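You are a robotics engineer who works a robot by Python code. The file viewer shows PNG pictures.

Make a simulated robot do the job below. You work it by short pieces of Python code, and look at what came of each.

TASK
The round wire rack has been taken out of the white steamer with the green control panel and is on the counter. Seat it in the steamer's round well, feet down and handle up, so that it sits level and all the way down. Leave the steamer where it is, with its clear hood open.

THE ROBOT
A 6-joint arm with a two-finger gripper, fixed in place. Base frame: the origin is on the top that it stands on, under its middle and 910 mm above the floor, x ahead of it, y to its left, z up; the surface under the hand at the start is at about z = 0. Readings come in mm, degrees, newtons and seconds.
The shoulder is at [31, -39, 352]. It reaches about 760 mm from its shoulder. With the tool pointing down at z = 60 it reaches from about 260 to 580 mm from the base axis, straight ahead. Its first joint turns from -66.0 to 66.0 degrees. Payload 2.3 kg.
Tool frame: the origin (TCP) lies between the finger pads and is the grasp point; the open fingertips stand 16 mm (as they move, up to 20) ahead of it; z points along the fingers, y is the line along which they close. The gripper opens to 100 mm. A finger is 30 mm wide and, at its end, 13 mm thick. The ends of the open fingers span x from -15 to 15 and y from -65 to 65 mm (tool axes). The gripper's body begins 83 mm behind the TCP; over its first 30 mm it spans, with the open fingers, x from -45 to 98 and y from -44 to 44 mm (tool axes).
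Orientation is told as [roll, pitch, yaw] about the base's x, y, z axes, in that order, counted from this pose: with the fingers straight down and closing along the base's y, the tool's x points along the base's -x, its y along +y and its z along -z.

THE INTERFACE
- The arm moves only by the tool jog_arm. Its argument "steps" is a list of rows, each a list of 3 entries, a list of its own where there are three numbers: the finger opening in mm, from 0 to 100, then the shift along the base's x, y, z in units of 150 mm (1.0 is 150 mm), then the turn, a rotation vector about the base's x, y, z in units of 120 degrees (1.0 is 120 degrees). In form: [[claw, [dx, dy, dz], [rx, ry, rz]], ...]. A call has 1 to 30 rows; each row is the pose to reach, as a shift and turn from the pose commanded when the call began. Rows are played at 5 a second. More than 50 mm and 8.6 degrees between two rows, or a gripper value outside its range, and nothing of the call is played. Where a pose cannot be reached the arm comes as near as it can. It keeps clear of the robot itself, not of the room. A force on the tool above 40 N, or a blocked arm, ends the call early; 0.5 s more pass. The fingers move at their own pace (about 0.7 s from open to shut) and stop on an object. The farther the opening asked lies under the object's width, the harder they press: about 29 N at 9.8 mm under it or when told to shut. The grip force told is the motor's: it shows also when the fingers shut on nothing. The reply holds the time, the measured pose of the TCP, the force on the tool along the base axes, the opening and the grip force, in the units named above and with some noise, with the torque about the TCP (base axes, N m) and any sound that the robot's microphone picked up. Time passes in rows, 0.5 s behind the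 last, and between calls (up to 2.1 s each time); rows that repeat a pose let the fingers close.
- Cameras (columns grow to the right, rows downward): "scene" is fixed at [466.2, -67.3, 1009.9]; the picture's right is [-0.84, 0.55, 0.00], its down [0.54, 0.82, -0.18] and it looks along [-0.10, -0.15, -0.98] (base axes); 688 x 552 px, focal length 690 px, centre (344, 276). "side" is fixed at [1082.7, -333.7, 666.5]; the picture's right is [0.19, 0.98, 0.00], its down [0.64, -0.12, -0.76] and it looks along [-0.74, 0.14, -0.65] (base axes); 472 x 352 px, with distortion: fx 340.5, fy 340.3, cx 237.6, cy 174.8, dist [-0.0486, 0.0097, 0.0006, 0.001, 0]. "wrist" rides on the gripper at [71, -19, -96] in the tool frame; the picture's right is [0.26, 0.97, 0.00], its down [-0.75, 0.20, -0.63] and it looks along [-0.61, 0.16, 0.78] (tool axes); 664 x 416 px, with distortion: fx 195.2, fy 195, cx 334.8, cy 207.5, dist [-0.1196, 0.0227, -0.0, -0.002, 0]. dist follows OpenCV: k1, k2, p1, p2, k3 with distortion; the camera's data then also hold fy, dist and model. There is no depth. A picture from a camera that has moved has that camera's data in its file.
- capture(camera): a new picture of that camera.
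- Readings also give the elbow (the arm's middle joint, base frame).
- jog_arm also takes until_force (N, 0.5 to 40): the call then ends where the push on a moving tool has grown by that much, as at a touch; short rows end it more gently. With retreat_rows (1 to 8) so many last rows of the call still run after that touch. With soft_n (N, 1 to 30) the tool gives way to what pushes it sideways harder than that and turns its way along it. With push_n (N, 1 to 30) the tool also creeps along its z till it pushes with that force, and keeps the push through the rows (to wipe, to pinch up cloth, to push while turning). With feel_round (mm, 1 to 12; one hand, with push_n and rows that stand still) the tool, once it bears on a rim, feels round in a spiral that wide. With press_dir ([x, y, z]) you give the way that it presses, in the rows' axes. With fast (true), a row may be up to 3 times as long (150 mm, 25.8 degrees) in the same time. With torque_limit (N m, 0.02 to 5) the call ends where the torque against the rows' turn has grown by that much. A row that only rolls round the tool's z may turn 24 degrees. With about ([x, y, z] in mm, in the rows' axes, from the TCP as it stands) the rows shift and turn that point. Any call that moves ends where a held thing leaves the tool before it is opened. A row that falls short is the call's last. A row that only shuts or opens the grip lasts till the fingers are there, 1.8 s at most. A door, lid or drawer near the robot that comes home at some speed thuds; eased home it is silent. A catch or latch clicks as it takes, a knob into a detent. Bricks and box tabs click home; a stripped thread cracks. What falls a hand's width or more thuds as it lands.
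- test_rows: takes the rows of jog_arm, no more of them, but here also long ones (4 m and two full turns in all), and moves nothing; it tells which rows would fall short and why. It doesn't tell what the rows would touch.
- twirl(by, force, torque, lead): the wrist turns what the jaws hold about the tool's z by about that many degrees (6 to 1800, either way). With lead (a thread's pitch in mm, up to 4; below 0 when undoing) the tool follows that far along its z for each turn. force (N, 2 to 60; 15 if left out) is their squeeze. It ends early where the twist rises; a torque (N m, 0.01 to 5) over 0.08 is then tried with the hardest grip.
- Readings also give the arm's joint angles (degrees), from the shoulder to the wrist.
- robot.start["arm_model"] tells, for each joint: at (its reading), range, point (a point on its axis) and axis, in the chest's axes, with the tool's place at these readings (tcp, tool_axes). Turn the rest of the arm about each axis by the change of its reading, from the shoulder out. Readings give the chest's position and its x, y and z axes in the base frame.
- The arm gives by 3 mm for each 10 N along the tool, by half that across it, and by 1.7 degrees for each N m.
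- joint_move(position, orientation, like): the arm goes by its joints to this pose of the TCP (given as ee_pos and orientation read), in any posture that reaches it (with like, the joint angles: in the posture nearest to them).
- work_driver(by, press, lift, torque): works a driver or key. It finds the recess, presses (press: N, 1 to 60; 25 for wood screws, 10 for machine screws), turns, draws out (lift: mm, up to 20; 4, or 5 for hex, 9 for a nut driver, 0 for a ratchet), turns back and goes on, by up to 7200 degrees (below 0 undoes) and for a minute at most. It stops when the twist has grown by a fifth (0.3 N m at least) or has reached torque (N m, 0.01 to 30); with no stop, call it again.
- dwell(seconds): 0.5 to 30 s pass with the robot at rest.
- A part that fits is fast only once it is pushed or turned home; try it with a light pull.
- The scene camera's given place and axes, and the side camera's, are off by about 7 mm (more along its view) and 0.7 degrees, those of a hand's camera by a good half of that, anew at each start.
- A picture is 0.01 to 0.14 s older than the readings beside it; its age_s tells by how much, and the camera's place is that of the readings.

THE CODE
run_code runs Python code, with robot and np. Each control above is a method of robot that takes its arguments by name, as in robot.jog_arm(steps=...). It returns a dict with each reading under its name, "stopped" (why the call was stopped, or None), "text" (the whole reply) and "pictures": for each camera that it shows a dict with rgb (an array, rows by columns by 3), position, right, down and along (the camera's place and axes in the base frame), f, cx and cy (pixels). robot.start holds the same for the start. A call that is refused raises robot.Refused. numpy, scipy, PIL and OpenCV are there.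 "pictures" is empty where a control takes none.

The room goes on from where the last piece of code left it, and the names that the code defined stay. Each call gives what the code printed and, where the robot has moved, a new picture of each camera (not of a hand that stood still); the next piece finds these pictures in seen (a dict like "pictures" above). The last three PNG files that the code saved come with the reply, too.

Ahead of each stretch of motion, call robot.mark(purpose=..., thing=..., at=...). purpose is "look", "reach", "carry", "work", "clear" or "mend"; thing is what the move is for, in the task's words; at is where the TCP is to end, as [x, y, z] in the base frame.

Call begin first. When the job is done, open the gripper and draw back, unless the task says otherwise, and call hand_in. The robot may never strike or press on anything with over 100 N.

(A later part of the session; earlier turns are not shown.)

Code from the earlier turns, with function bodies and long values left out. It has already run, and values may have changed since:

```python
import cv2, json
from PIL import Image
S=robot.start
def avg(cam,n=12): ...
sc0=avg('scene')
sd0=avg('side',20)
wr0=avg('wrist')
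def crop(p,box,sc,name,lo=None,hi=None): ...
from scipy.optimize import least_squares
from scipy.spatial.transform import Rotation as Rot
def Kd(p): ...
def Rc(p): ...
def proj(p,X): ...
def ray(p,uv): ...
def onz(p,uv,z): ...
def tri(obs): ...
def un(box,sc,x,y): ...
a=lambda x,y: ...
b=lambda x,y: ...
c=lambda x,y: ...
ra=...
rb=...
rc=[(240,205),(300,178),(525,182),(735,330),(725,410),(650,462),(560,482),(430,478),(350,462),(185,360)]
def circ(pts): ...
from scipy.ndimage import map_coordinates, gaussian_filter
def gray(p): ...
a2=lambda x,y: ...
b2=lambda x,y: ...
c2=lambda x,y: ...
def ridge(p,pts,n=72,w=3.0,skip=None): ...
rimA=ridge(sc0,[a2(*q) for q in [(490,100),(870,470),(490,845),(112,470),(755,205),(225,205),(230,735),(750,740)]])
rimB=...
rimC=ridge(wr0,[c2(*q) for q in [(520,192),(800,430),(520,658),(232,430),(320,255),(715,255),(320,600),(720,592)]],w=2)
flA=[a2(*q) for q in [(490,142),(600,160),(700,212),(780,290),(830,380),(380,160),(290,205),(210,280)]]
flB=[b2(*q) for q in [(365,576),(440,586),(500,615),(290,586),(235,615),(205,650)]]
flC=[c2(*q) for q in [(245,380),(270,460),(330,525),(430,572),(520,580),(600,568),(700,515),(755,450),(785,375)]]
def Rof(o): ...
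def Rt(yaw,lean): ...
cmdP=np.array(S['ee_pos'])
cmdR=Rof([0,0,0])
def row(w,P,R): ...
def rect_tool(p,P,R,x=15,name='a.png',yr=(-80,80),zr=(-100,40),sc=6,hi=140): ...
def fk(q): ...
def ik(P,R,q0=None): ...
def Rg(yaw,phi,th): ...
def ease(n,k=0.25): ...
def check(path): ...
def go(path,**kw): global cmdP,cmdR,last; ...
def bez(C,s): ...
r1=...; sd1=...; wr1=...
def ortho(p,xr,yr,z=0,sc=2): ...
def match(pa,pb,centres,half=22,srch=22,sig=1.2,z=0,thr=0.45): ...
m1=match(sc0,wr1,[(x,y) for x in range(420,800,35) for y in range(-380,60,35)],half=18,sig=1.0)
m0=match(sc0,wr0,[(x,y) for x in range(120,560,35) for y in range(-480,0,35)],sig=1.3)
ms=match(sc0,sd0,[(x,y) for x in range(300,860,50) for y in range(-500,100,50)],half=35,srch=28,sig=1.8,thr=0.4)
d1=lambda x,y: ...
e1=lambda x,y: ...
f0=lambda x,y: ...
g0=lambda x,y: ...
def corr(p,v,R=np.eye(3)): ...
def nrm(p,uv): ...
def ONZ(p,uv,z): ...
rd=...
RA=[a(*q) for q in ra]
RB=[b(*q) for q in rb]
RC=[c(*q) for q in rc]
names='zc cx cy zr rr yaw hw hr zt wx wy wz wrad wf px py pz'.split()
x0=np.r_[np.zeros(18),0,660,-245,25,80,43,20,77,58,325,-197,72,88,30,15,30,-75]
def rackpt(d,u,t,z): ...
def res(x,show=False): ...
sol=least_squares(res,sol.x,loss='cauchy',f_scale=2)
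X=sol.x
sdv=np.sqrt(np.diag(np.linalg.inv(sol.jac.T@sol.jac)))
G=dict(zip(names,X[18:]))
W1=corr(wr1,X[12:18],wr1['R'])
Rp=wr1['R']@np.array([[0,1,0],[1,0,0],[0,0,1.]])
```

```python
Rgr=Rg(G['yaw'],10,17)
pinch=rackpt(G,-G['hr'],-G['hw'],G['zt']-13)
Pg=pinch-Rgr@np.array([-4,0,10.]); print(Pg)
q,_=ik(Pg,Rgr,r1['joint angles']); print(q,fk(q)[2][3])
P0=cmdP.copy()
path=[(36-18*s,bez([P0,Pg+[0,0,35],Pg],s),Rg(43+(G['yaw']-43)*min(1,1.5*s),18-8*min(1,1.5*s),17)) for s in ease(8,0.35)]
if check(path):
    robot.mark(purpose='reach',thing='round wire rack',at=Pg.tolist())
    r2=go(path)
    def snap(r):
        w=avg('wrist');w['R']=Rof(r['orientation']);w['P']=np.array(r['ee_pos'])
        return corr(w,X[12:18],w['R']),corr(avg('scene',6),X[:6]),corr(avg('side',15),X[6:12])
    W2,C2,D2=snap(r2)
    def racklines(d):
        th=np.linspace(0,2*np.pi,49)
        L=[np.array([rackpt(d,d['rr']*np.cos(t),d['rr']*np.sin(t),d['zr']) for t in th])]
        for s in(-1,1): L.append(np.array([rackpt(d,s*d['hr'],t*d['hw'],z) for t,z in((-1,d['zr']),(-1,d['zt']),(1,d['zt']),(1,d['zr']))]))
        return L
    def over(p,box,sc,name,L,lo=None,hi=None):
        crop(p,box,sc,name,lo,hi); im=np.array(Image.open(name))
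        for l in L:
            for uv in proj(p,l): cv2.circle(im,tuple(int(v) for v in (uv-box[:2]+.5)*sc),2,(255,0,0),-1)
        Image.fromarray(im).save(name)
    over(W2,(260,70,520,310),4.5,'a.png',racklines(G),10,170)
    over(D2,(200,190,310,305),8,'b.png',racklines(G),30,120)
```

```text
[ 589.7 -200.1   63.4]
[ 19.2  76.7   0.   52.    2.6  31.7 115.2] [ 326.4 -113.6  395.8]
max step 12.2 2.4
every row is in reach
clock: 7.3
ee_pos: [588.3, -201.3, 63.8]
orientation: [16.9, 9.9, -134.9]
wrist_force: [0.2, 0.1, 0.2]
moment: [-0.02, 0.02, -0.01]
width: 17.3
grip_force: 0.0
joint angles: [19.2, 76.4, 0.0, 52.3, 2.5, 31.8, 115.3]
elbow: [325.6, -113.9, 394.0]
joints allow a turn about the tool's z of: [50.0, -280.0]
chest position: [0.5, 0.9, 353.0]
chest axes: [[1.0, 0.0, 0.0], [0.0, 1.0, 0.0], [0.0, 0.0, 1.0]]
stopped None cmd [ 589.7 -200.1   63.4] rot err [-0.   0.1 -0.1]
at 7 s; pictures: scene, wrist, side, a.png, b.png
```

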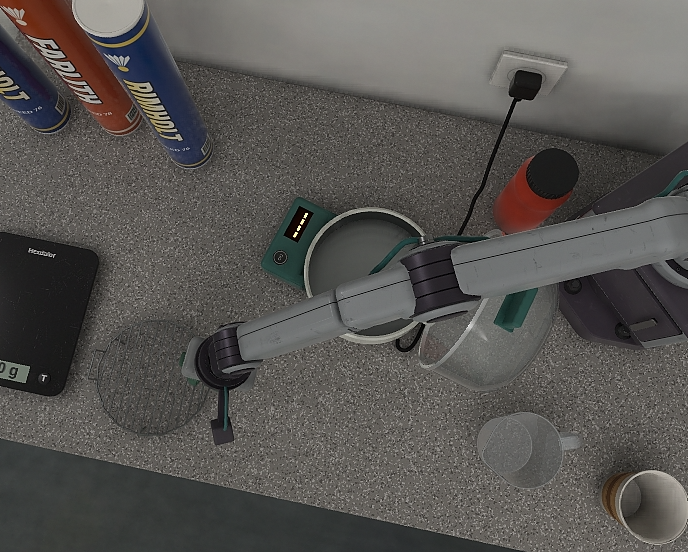

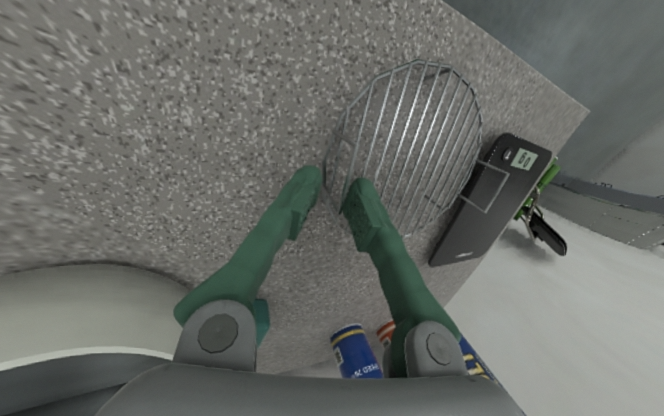

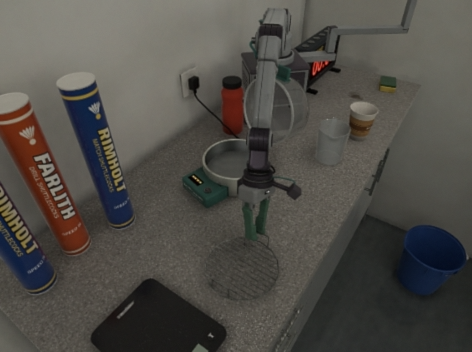

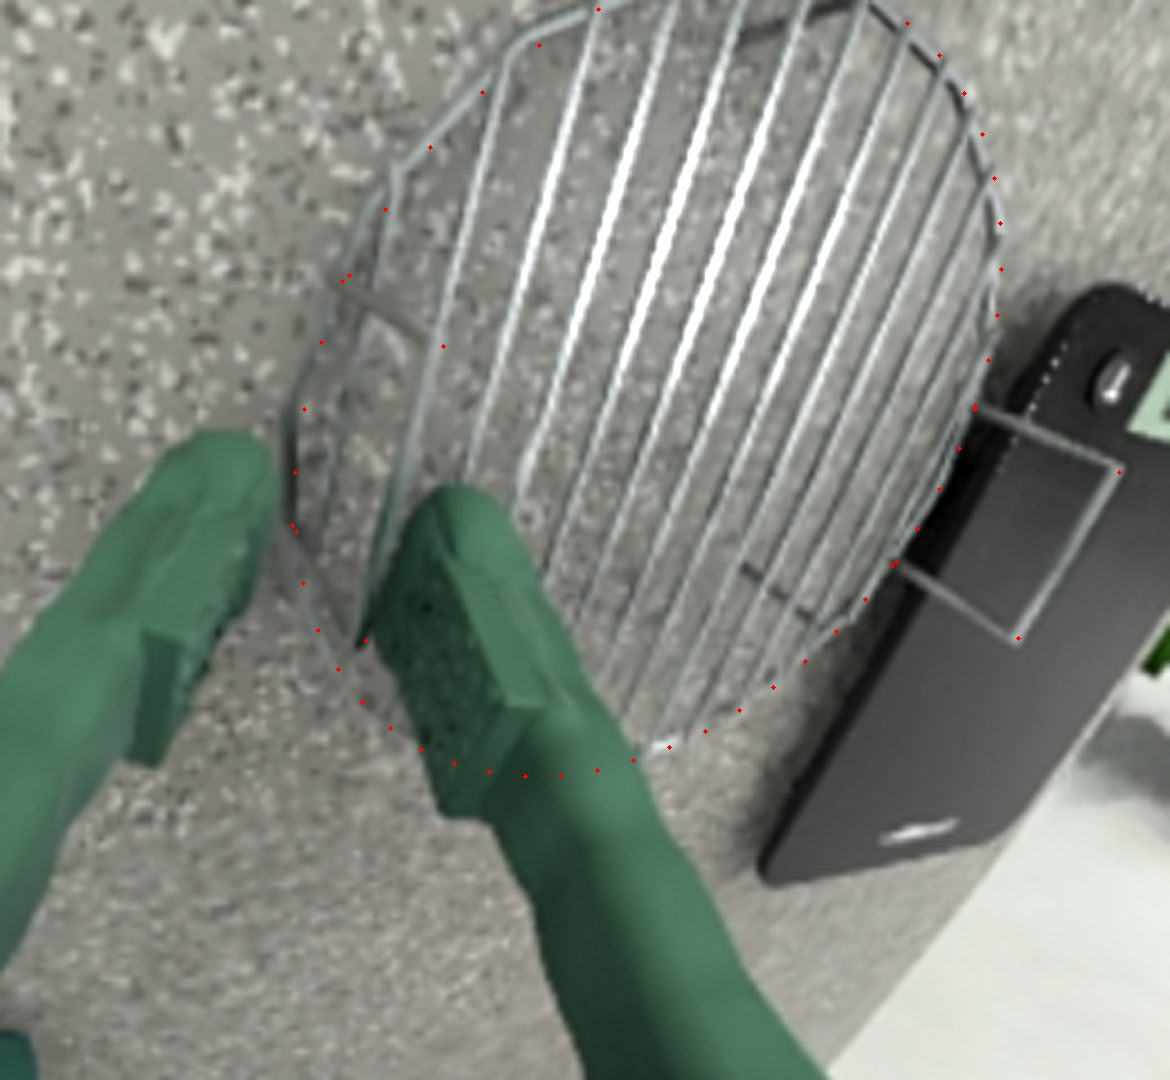

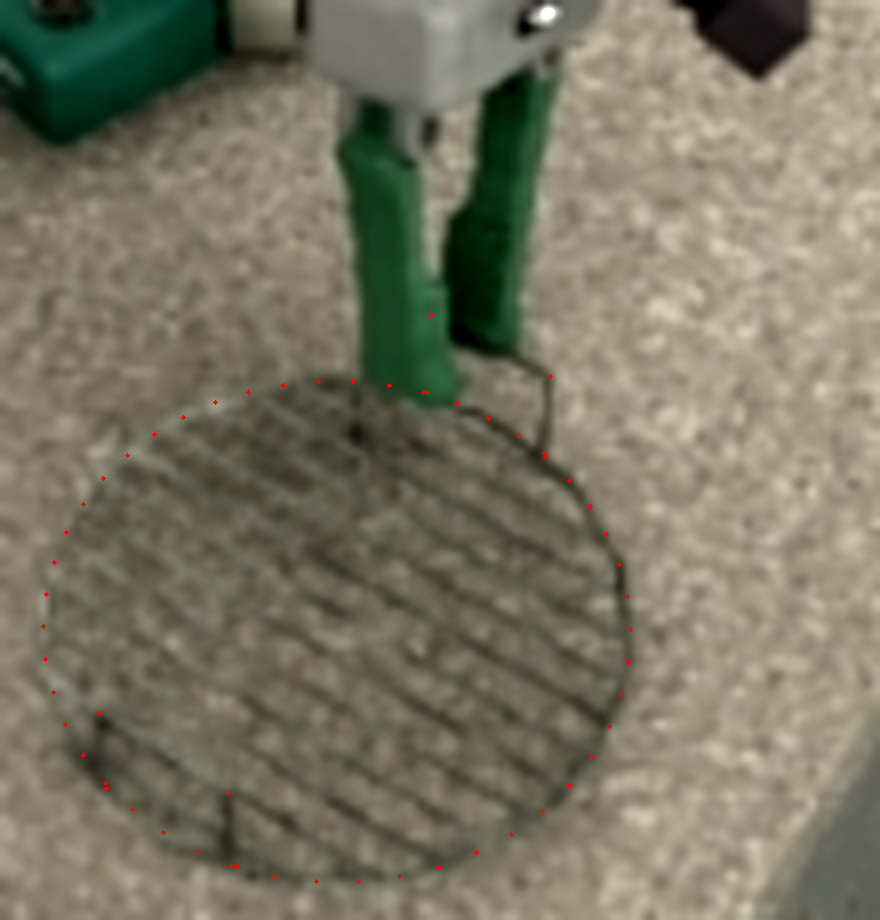

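```python
robot.mark(purpose='reach',thing='round wire rack',at=Pg.tolist())
r3=go([(0,cmdP,cmdR)])
W3,C3,D3=snap(r3)
over(W3,(260,40,520,280),4.5,'a.png',racklines(G),10,170)
over(D3,(200,190,310,305),8,'b.png',racklines(G),30,120)
```

```text
clock: 8.1
ee_pos: [588.1, -201.2, 63.5]
orientation: [16.8, 9.9, -134.9]
wrist_force: [-0.2, -0.1, 0.0]
mean force: [-0.29, 0.09, 0.13]
moment: [0.03, 0.09, 0.0]
width: 4.0
grip_force: 26.7
joint angles: [19.2, 76.5, 0.0, 52.2, 2.5, 31.9, 115.3]
elbow: [325.6, -113.9, 394.0]
joints allow a turn about the tool's z of: [50.0, -280.0]
chest position: [0.5, 0.9, 353.0]
chest axes: [[1.0, 0.0, 0.0], [0.0, 1.0, 0.0], [0.0, 0.0, 1.0]]
stopped None cmd [ 589.7 -200.1   63.4] rot err [ 0.1  0.2 -0. ]
at 8 s; pictures: scene, wrist, side, a.png, b.png
```

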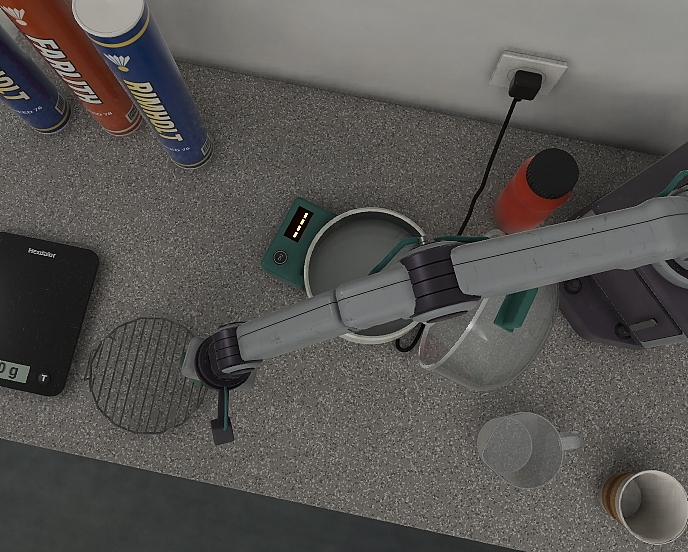

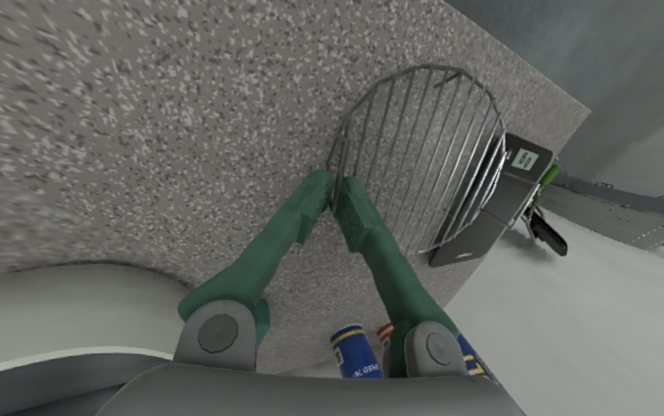

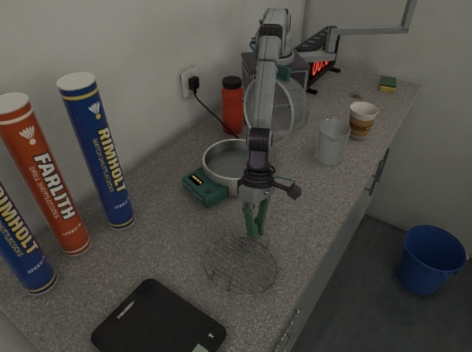

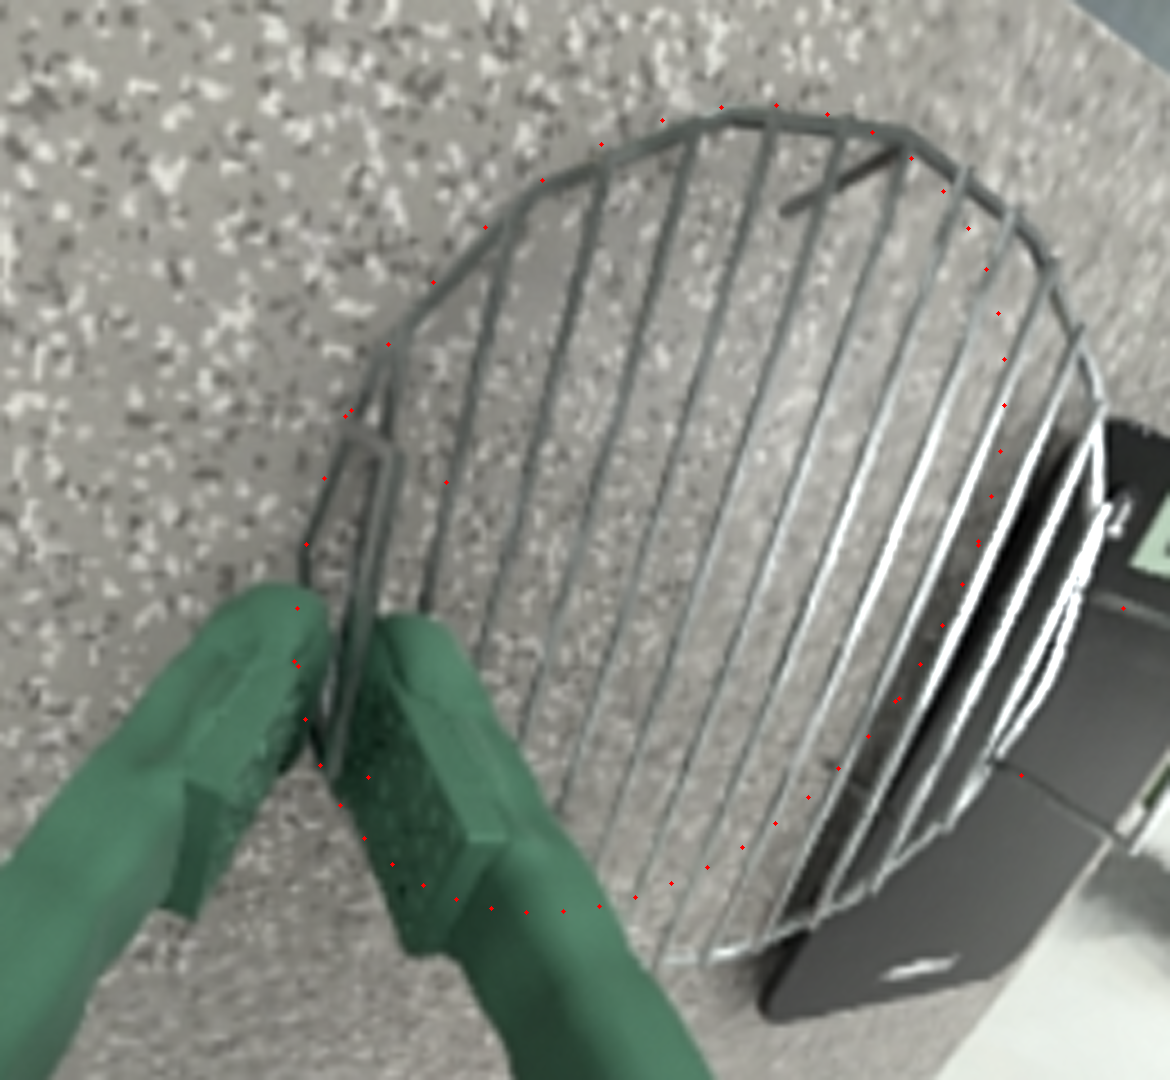

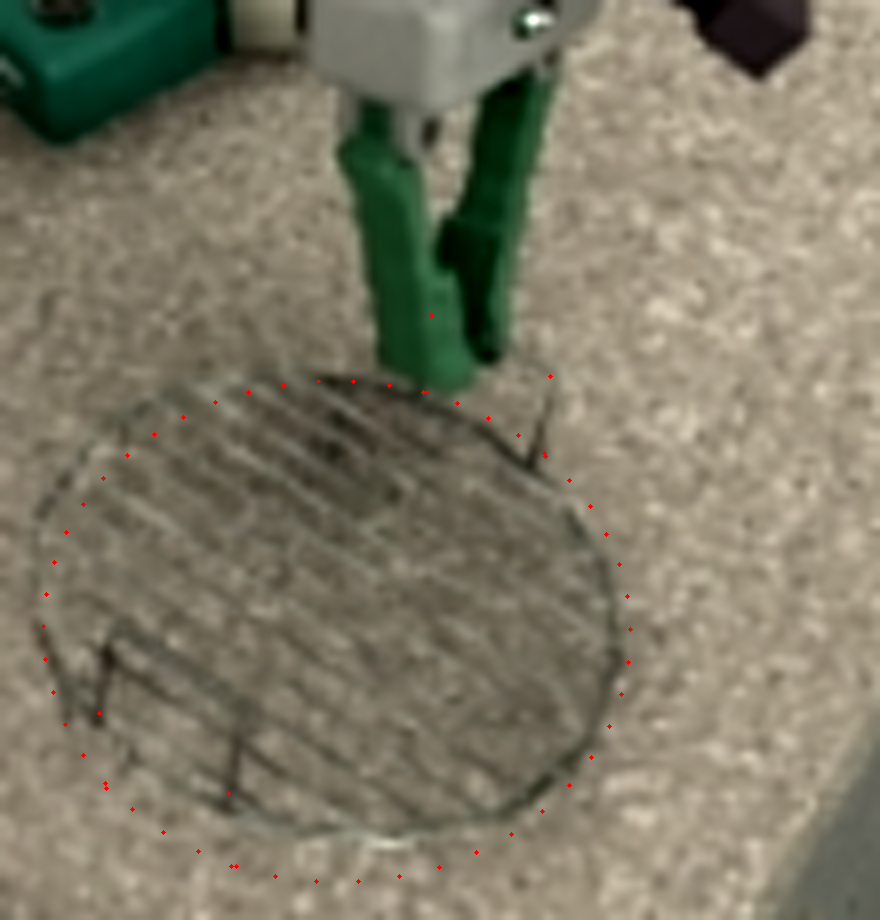

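```python
crop(W3,(300,40,560,280),4.5,'a.png',10,170)
crop(C3,(70,300,230,450),6,'b.png',30,150)
```

```text
at 8 s; pictures: a.png, b.png
```

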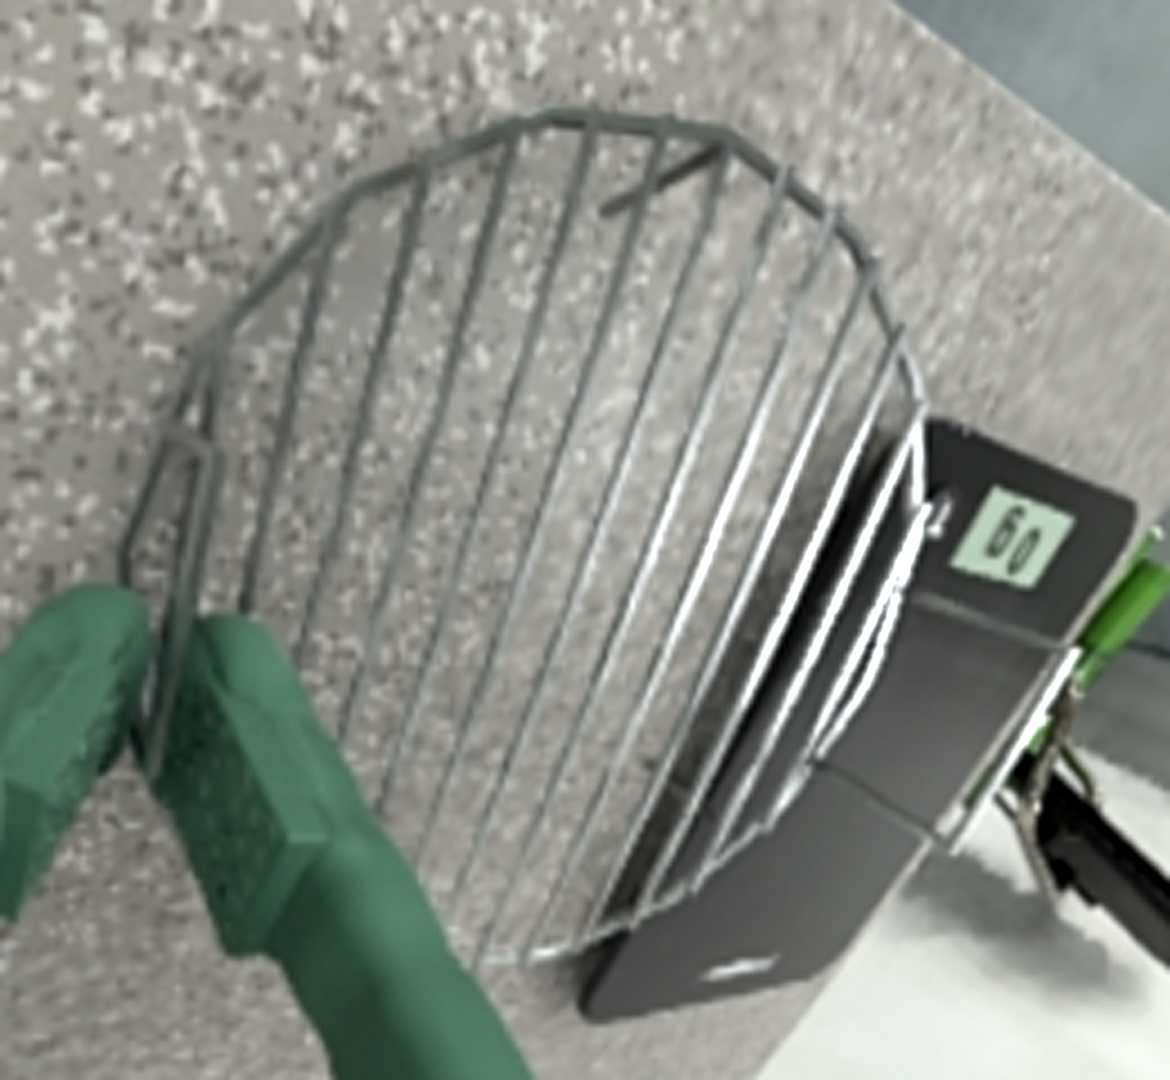

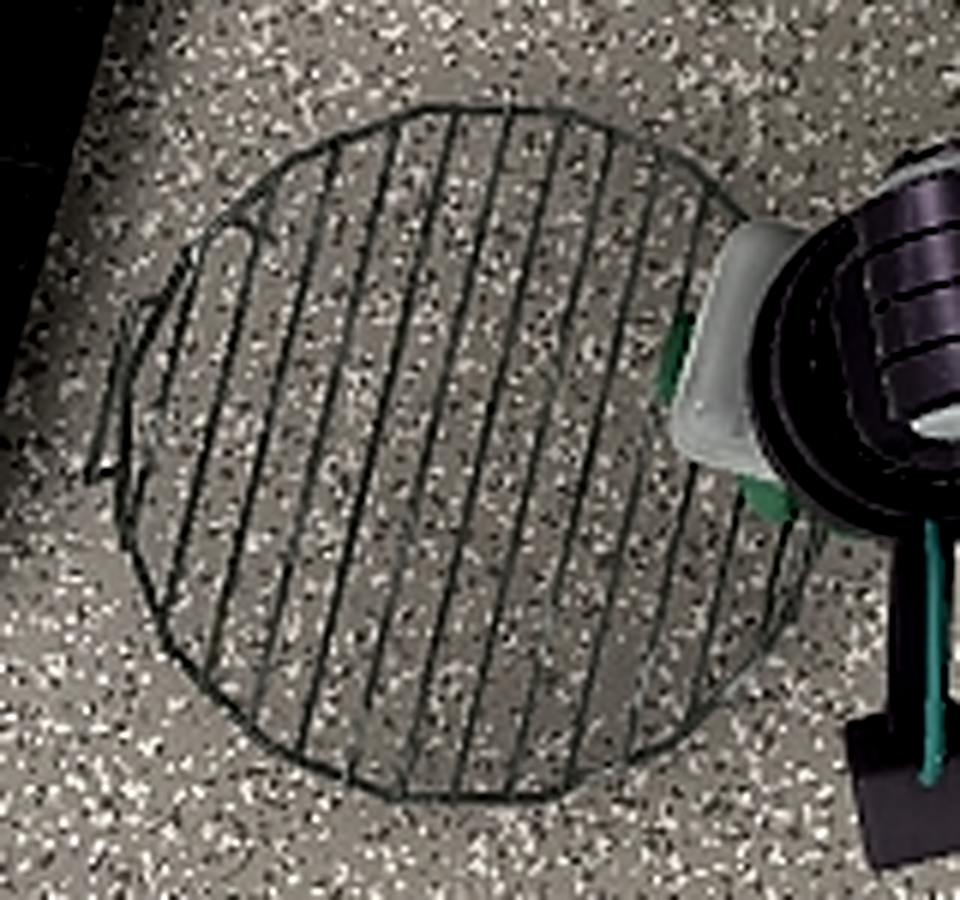

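```python
h3=lambda x,y:un((300,40),4.5,x,y); s3=lambda x,y:un((200,190),8,x,y)
HH=G['zt']-G['zr']
def Hl(su,st,top): return np.array([su*G['hr'],st*G['hw'],HH*top])
def fitrack(rings,pts,c0,R0_):
    def f(v):
        R=Rot.from_rotvec(v[3:],degrees=True).as_matrix()@R0_; c_=v[:3]; o=[]
        for Q,U,s in rings:
            d=nrm(Q,U)@Rc(Q); k=((c_-Q['position'])@R[:,2])/(d@R[:,2]); o.append((np.linalg.norm(Q['position']+d*k[:,None]-c_,axis=1)-G['rr'])/s)
        for Q,uv,L,s in pts: o.append((proj(Q,c_+R@L)[0]-uv)/s)
        return np.concatenate(o)
    s=least_squares(f,np.r_[c0,0,0,0],loss='soft_l1'); print('res',s.fun)
    return s.x[:3],Rot.from_rotvec(s.x[3:],degrees=True).as_matrix()@R0_
Rz=lambda d:Rot.from_euler('z',d,degrees=True).as_matrix()
wring=[h3(*q) for q in [(125,550),(210,345),(280,268),(352,190),(450,150),(545,118),(640,124),(725,135),(790,183),(850,235),(915,380),(920,520),(870,680),(780,815),(660,908),(530,958)]]
cring=[a(*q) for q in [(425,108),(560,112),(680,160),(735,205),(295,158),(190,250),(130,375),(120,510),(165,645),(262,742),(395,795),(550,797),(680,738),(775,640)]]
dring=[s3(*q) for q in [(320,377),(440,405),(530,465),(608,570),(618,660),(580,755),(500,815),(380,843),(40,625),(38,520)]]
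wp=[(h3(210,455),Hl(-1,1,1)),(h3(152,775),Hl(-1,-1,1)),(h3(170,428),Hl(-1,1,0)),(h3(1073,650),Hl(1,1,1)),(h3(955,848),Hl(1,-1,1)),(h3(900,593),Hl(1,1,0)),(h3(818,760),Hl(1,-1,0))]
cr,Rr=fitrack([(W3,wring,.7),(C3,cring,1),(D3,dring,1.3)],[(W3,u,l,1) for u,l in wp]+[(C3,a(90,472),Hl(1,1,1),.6),(D3,s3(228,805),Hl(1,1,0),.6),(D3,s3(97,725),Hl(1,-1,0),.6),(D3,s3(532,467),Hl(-1,1,0),.6)],[662,-247,50],Rz(G['yaw']-90))
print(cr,Rot.from_matrix(Rr).as_euler('xyz',degrees=True))
ct=(cr-W3['P'])@W3['R']; Rtl=W3['R'].T@Rr
print('in tool',ct,'corner',ct+Rtl@Hl(-1,-1,1),'up in tool',Rtl[:,2]*57.3)
```

```text
res [ 2.   1.5  0.1  2.6  0.2  1.2 -0.5  1.4 -0.9  0.1 -0.1  0.3  0.   1.6
  0.2 -1.   1.4  0.6  0.4  0.   1.1  1.4  0.8  0.8  1.4  0.5 -0.4  0.6
  0.2 -0.2 -0.1  1.2  0.2  0.4 -0.3  0.4  0.8  1.7  0.9  0.9  1.2  0.8
  0.1 -2.8 -0.2 -0.4 -0.3  0.7  0.2 -0.2  1.3  0.   0.6  0.8  0.5  3.6
  0.1  0.6  0.8 -0.7 -0.1 -0.3]
[ 659.9 -246.6   44.1] [ -4.5 -11.7 -44.2]
in tool [14.9 72.9 45.3] corner [ 0.4 -1.  -0.7] up in tool [ 13.9   4.6 -55.4]
at 8 s; pictures: none, as the robot has not moved
```

```python
def toolfor(c_,R_):
    R=R_@Rtl.T; return np.array(c_)-R@ct,R
e0=Rot.from_matrix(Rr).as_euler('xyz',degrees=True); UY=20
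well=np.array([G['wx'],G['wy']]); hov=np.r_[well,124.]
offP=cmdP-W3['P']; offR=Rot.from_matrix(cmdR@W3['R'].T).as_rotvec()
sm=lambda x:(lambda y:y*y*(3-2*y))(np.clip(x,0,1))
path=[]
for s in ease(24,0.3):
    c_=bez([cr,cr+[-5,0,95],[520,-235,190],[well[0],well[1]-8,170],hov],s)
    k=sm((s-0.15)/0.6); ky=sm((s-0.1)/0.75)
    Pp,R=toolfor(c_,Rot.from_euler('xyz',[e0[0]*(1-k),e0[1]*(1-k),e0[2]+(UY-e0[2])*ky],degrees=True).as_matrix())
    path.append((0,Pp+offP*(1-s),Rot.from_rotvec(offR*(1-s)).as_matrix()@R))
q=np.array(r3['joint angles'])
for w,Pp,R in path[1::2]:
    q,cs=ik(Pp,R,q); print(Pp,Pp+R@ct,q,fk(q)[2][3],round(cs,2))
ok=check(path)
```

```text
[ 589.1 -200.1   69.6] [ 661.  -245.5   50.5] [ 19.2  75.6   0.   53.    2.6  31.8 115.2] [ 325.5 -113.4  401.5] 0.0
[ 585.  -199.9   87.3] [ 656.8 -245.3   68.2] [ 19.4  72.    0.   56.7   2.6  31.7 115. ] [ 321.8 -112.9  419.8] 0.0
[ 569.6 -199.7  113.8] [ 642.1 -244.1   94.6] [ 20.   65.4  -0.   65.4   3.7  29.8 112.7] [ 311.4 -113.1  453.2] 0.0
[ 531.1 -205.8  144.6] [ 608.2 -240.8  124.1] [23.4 56.1  0.  78.1 12.4 28.4 95.3] [ 286.  -123.5  497. ] 0.0
[ 477.2 -219.   170.5] [ 559.3 -235.3  146.2] [29.5 48.6 -0.  87.2 21.9 33.9 69.6] [ 252.9 -142.9  529.9] 0.0
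[ 419.9 -234.7  187.9] [ 501.9 -228.1  159.1] [35.9 44.3 -0.  91.1 22.5 43.5 49.5] [ 224.  -161.9  547.6] 0.0
[ 366.1 -247.1  195.6] [ 442.2 -219.9  163.1] [40.8 41.8  0.  93.9 18.4 50.6 34.4] [ 202.8 -174.7  557.2] 0.0
[ 318.3 -252.2  192.9] [ 387.2 -211.3  158.6] [44.4 39.5 -0.  99.7 14.8 51.1 22.4] [ 185.4 -181.3  565.8] 0.0
[ 280.6 -249.2  181.7] [ 346.5 -203.7  147.4] [ 47.5  37.6   0.  107.6  14.3  46.4  15. ] [ 170.8 -185.7  572.4] 0.0
[ 262.5 -244.7  169.8] [ 328.5 -199.3  135.4] [ 48.9  37.6  -0.  112.2  15.   42.2  12.3] [ 165.8 -189.9  572.6] 0.0
[ 257.9 -242.7  161.4] [ 323.8 -197.2  127. ] [ 49.3  38.4   0.  113.6  15.5  40.1  11.2] [ 166.9 -193.2  569.6] 0.0
[ 257.6 -242.2  158.4] [ 323.5 -196.7  124. ] [ 49.2  38.8   0.  113.8  15.7  39.5  10.9] [ 167.9 -194.3  568.1] 0.0
max step 31.4 7.9
every row is in reach
at 8 s; pictures: scene, wrist, side
```

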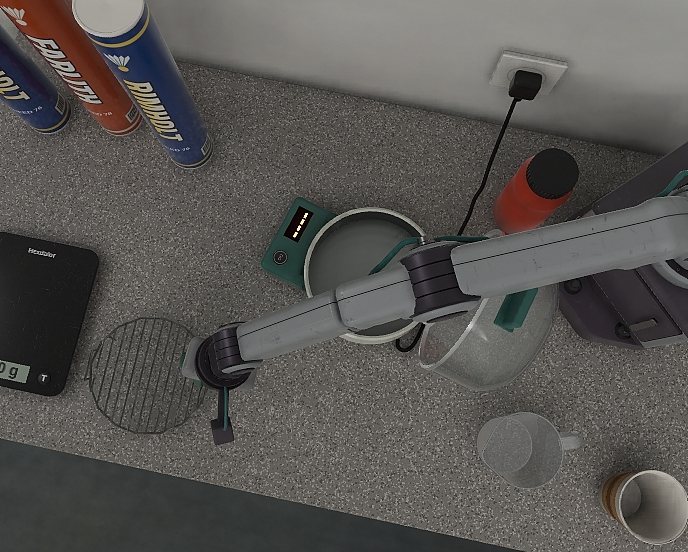

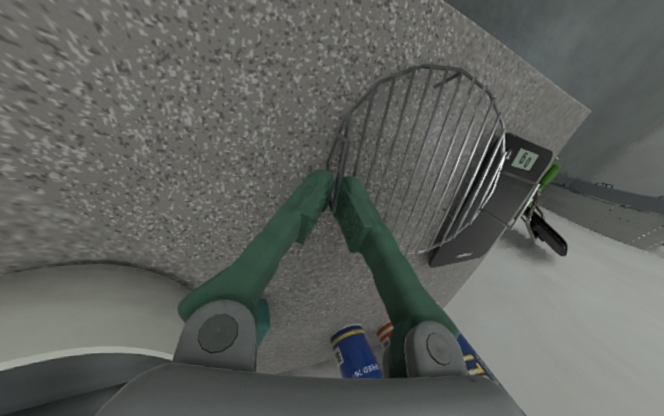

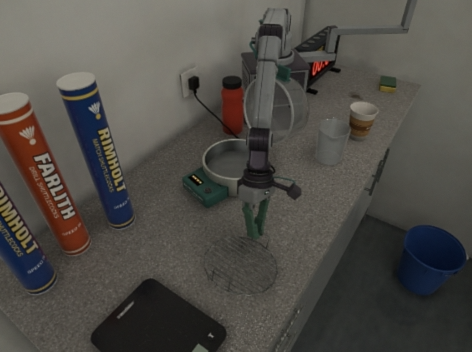

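```python
robot.mark(purpose='carry',thing='round wire rack',at=path[-1][1].tolist())
r4=go(path)
W4,C4,D4=snap(r4)
th=np.linspace(0,2*np.pi,37)
def RL(c_,R): return [np.array([c_+R@[G['rr']*np.cos(t),G['rr']*np.sin(t),0] for t in th]),np.array([c_+R@Hl(a_,b_,t) for a_ in(-1,1) for b_ in(-1,1) for t in(0,1)])]
WL=[np.c_[well[0]+G['wrad']*np.cos(th),well[1]+G['wrad']*np.sin(th),0*th+G['wz']]]
L=RL(W4['P']+W4['R']@ct,W4['R']@Rtl)+WL
over(W4,(300,40,560,280),4.5,'a.png',L)
over(C4,(290,185,455,355),6,'b.png',L,10,160)
over(D4,(185,90,290,210),8,'c.png',L)
```

```text
clock: 13.2
ee_pos: [255.9, -241.0, 157.5]
orientation: [4.7, 13.9, -72.8]
wrist_force: [0.4, 0.6, -0.7]
moment: [-0.02, 0.05, 0.0]
width: 4.0
grip_force: 25.8
joint angles: [49.3, 38.5, 0.0, 114.2, 15.8, 39.3, 10.8]
elbow: [167.0, -192.2, 568.0]
joints allow a turn about the tool's z of: [160.0, -180.0]
chest position: [0.5, 0.9, 353.0]
chest axes: [[1.0, 0.0, 0.0], [0.0, 1.0, 0.0], [0.0, 0.0, 1.0]]
stopped None cmd [ 257.6 -242.2  158.4] rot err [-0.1 -0.   0. ]
at 13 s; pictures: scene, wrist, side, a.png, b.png, c.png
```

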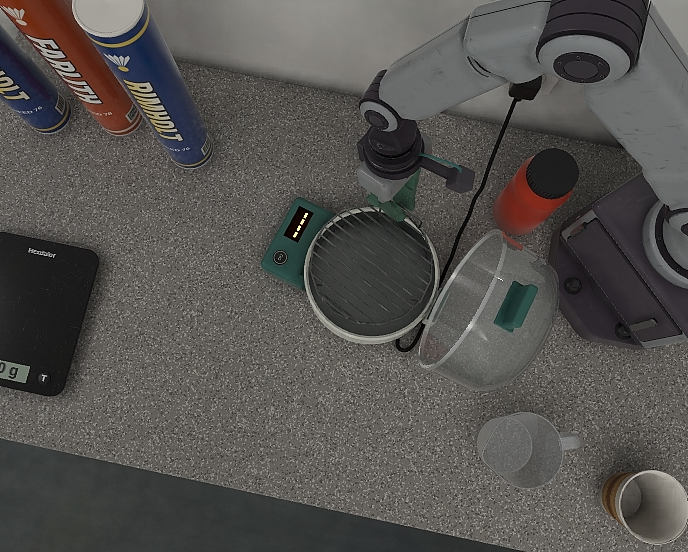

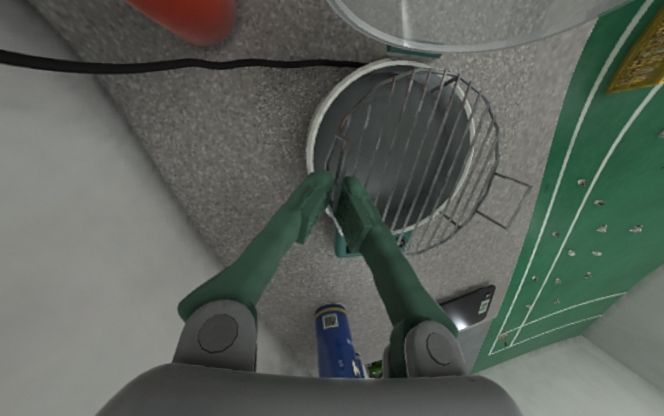

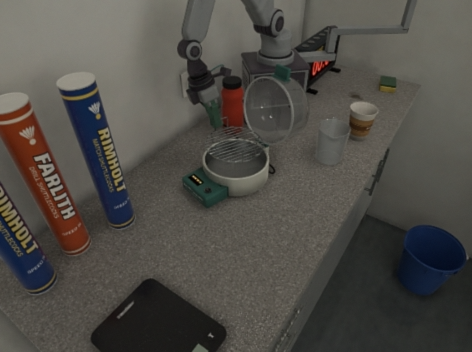

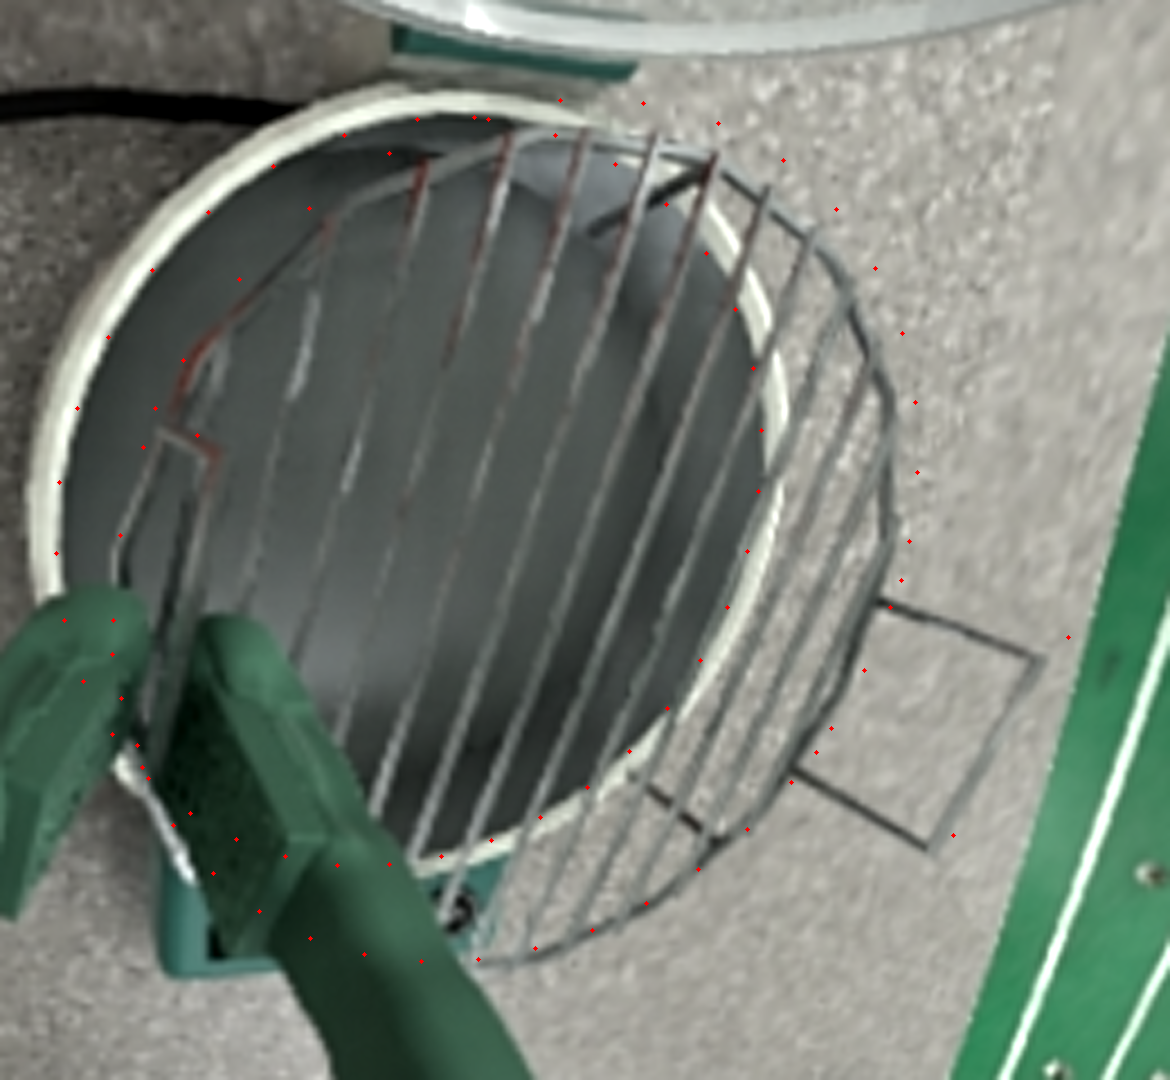

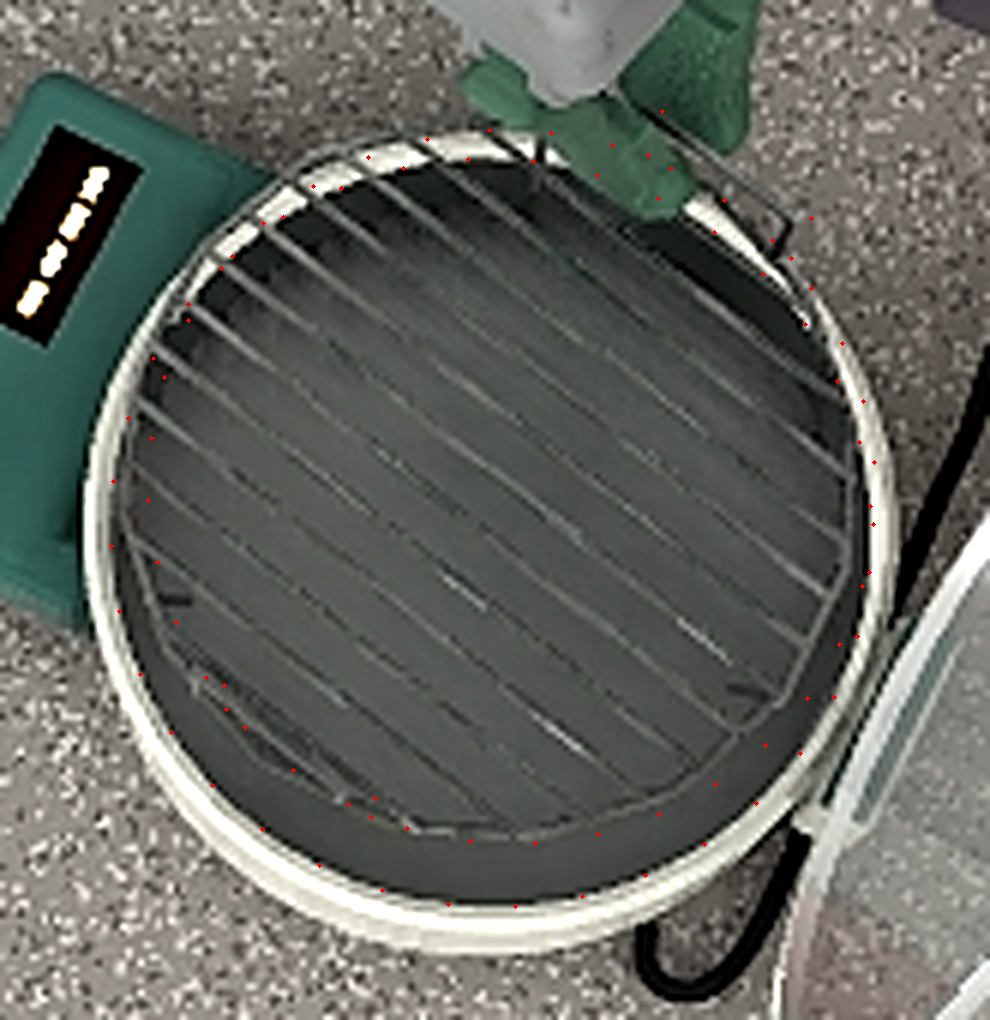

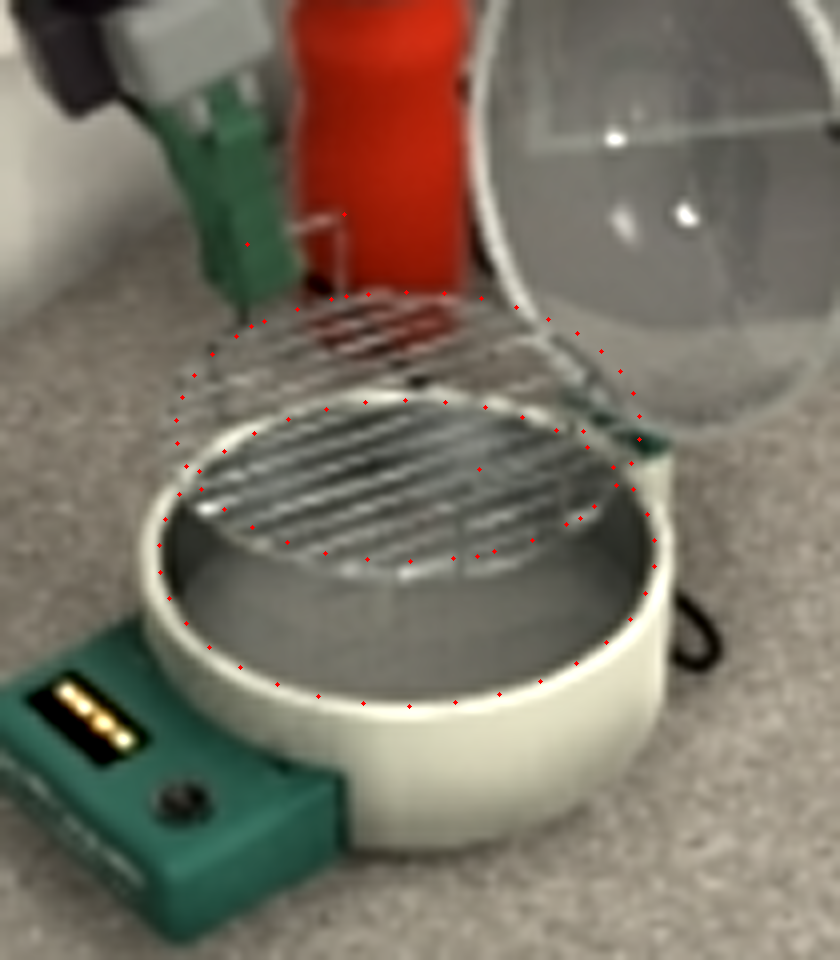

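```python
k4=lambda x,y:un((290,185),6,x,y); s4=lambda x,y:un((185,90),8,x,y)
rim4=[h3(*q) for q in [(62,560),(65,470),(113,340),(210,217),(300,155),(400,121),(480,114),(700,218),(748,310),(768,420),(762,520),(715,650),(640,752),(560,815),(480,845)]]
def f(v):
    Q=dict(W4);Q['position']=W4['position']+v; return np.r_[(np.linalg.norm(ONZ(Q,rim4,G['wz'])[:,:2]-well,axis=1)-G['wrad'])/.5,v/2]
s=least_squares(f,np.zeros(3)); print('wrist offset',s.x,s.fun); W4b=dict(W4);W4b['position']=W4['position']+s.x
print('cam in cmd tool',(W4b['position']-cmdP)@cmdR,'nominal',np.array([71,-19,-96])+X[12:15])
wring=[h3(*q) for q in [(117,555),(198,353),(265,285),(337,208),(430,170),(528,132),(620,146),(712,163),(770,208),(828,255),(890,400),(888,545),(843,690),(752,818),(640,910),(510,963)]]
cring=[k4(*q) for q in [(330,155),(210,245),(135,385),(122,515),(170,655),(265,765),(410,828),(540,835),(680,785),(785,700),(845,565),(852,430),(808,325)]]
dring=[s4(*q) for q in [(400,295),(405,574),(490,568),(575,527),(310,565),(205,510)]]
wp=[(h3(212,458),Hl(-1,1,1)),(h3(155,775),Hl(-1,-1,1)),(h3(163,432),Hl(-1,1,0)),(h3(1043,660),Hl(1,1,1)),(h3(932,851),Hl(1,-1,1)),(h3(873,600),Hl(1,1,0)),(h3(790,768),Hl(1,-1,0))]
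c4,R4=fitrack([(W4b,wring,.7),(C4,cring,.8),(D4,dring,1.5)],[(W4b,u,l,1) for u,l in wp]+[(C4,k4(790,222),Hl(-1,1,1),.6),(C4,k4(197,685),Hl(1,-1,1),.6),(C4,k4(343,798),Hl(1,1,1),.6),(D4,s4(338,216),Hl(-1,1,1),.6)],hov,Rz(UY))
print(c4,Rot.from_matrix(R4).as_euler('xyz',degrees=True),'well',well)
ct=(c4-cmdP)@cmdR; Rtl=cmdR.T@R4
print('in tool',ct,'corner',ct+Rtl@Hl(-1,-1,1),'up in tool',Rtl[:,2]*57.3)
Pp,R=toolfor(np.r_[well,G['wf']+G['zr']],Rz(UY)); print('seat TCP',Pp)
for xx in(-10,10): 
    t=Pp+R@[xx,-8.5,10.5]; print('outer tip centre',t,np.linalg.norm(t[:2]-well),'gap over rim',t[2]-6.5-G['wz'])
```

```text
wrist offset [-1.  -1.1 -1.8] [ 0.2  1.3 -0.2 -0.7 -0.7 -0.7 -0.   2.6  0.5 -1.5 -1.  -0.4  1.5  2.1
 -2.7 -0.5 -0.6 -0.9]
cam in cmd tool [ 71.  -19.7 -88.4] nominal [ 72.2 -18.1 -91.9]
res [ 2.7  2.8  0.4  2.4 -0.3  1.4 -1.9 -0.5 -2.3 -0.2  0.4 -0.1  0.9 -0.4
 -0.6 -1.1  0.2  0.9  1.6  2.6  2.   2.2  0.8  0.9  0.4  2.   0.5  0.5
 -2.6  2.  -1.7 -0.2 -0.9 -0.8 -1.1  2.3  1.  -0.1 -1.5  0.6 -0.2 -0.9
 -0.5 -0.4 -0.8  1.   0.   1.4 -0.2  0.8 -1.2  0.4 -2.1  1.  -1.6  0.3
  1. ]
[ 323.9 -200.2  119.7] [-1.  2. 19.] well [ 323.5 -196.7]
in tool [10.5 72.  48.6] corner [-1.3 -0.7  0.1] up in tool [ 14.9   6.6 -54.9]
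seat TCP [ 256.8 -240.8   94.7]
outer tip centre [ 252.1 -249.5   81.1] 88.7438747081079 gap over rim 4.915958303932555
outer tip centre [ 246.  -231.2   86.3] 84.85293146945789 gap over rim 10.12158874478105
at 13 s; pictures: none, as the robot has not moved
```

```python
e4=Rot.from_matrix(R4).as_euler('xyz',degrees=True)
zs=[118,114.5,110,105,100,95,90,85,80,75,71,67.5,65,63,61.5,60.3,59.2,58.2,57.2,56.2,55.2]
path=[]
for z in zs:
    k=sm((c4[2]-z)/17)
    Pp,R=toolfor(np.r_[c4[:2]*(1-k)+well*k,z],Rot.from_euler('xyz',[e4[0]*(1-k),e4[1]*(1-k),e4[2]],degrees=True).as_matrix()); path.append((0,Pp,R))
robot.mark(purpose='carry',thing='round wire rack',at=path[-5][1].tolist())
r5=go(path,until_force=3)
W5,C5,D5=snap(r5)
L=RL(np.r_[well,G['wf']+G['zr']],Rz(e4[2]))
over(W5,(280,20,560,290),4.2,'a.png',L)
over(C5,(290,185,455,355),6,'b.png',L,10,160)
over(D5,(185,100,290,210),8,'c.png',L)
```

```text
clock: 18.0
ee_pos: [255.9, -238.8, 92.0]
orientation: [6.6, 15.1, -72.3]
wrist_force: [-0.3, 0.7, 1.1]
moment: [-0.08, 0.06, 0.0]
width: 4.0
grip_force: 26.3
joint angles: [50.1, 50.2, 0.0, 113.1, 23.8, 30.4, 1.0]
elbow: [187.7, -226.7, 522.8]
joints allow a turn about the tool's z of: [170.0, -170.0]
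chest position: [0.5, 0.9, 353.0]
chest axes: [[1.0, 0.0, 0.0], [0.0, 1.0, 0.0], [0.0, 0.0, 1.0]]
stopped in row 21: the force on the tool changed by as much as was asked; the commanded pose now lies on the row's line, as far along as the tool got
stopped stopped in row 21: the force on the tool changed by as much as was asked; the commanded pose now lies on the row's line, as far along as the tool got cmd [ 255.9 -238.8   92. ] rot err [0. 0. 0.]
at 18 s; pictures: scene, wrist, side, a.png, b.png, c.png
```

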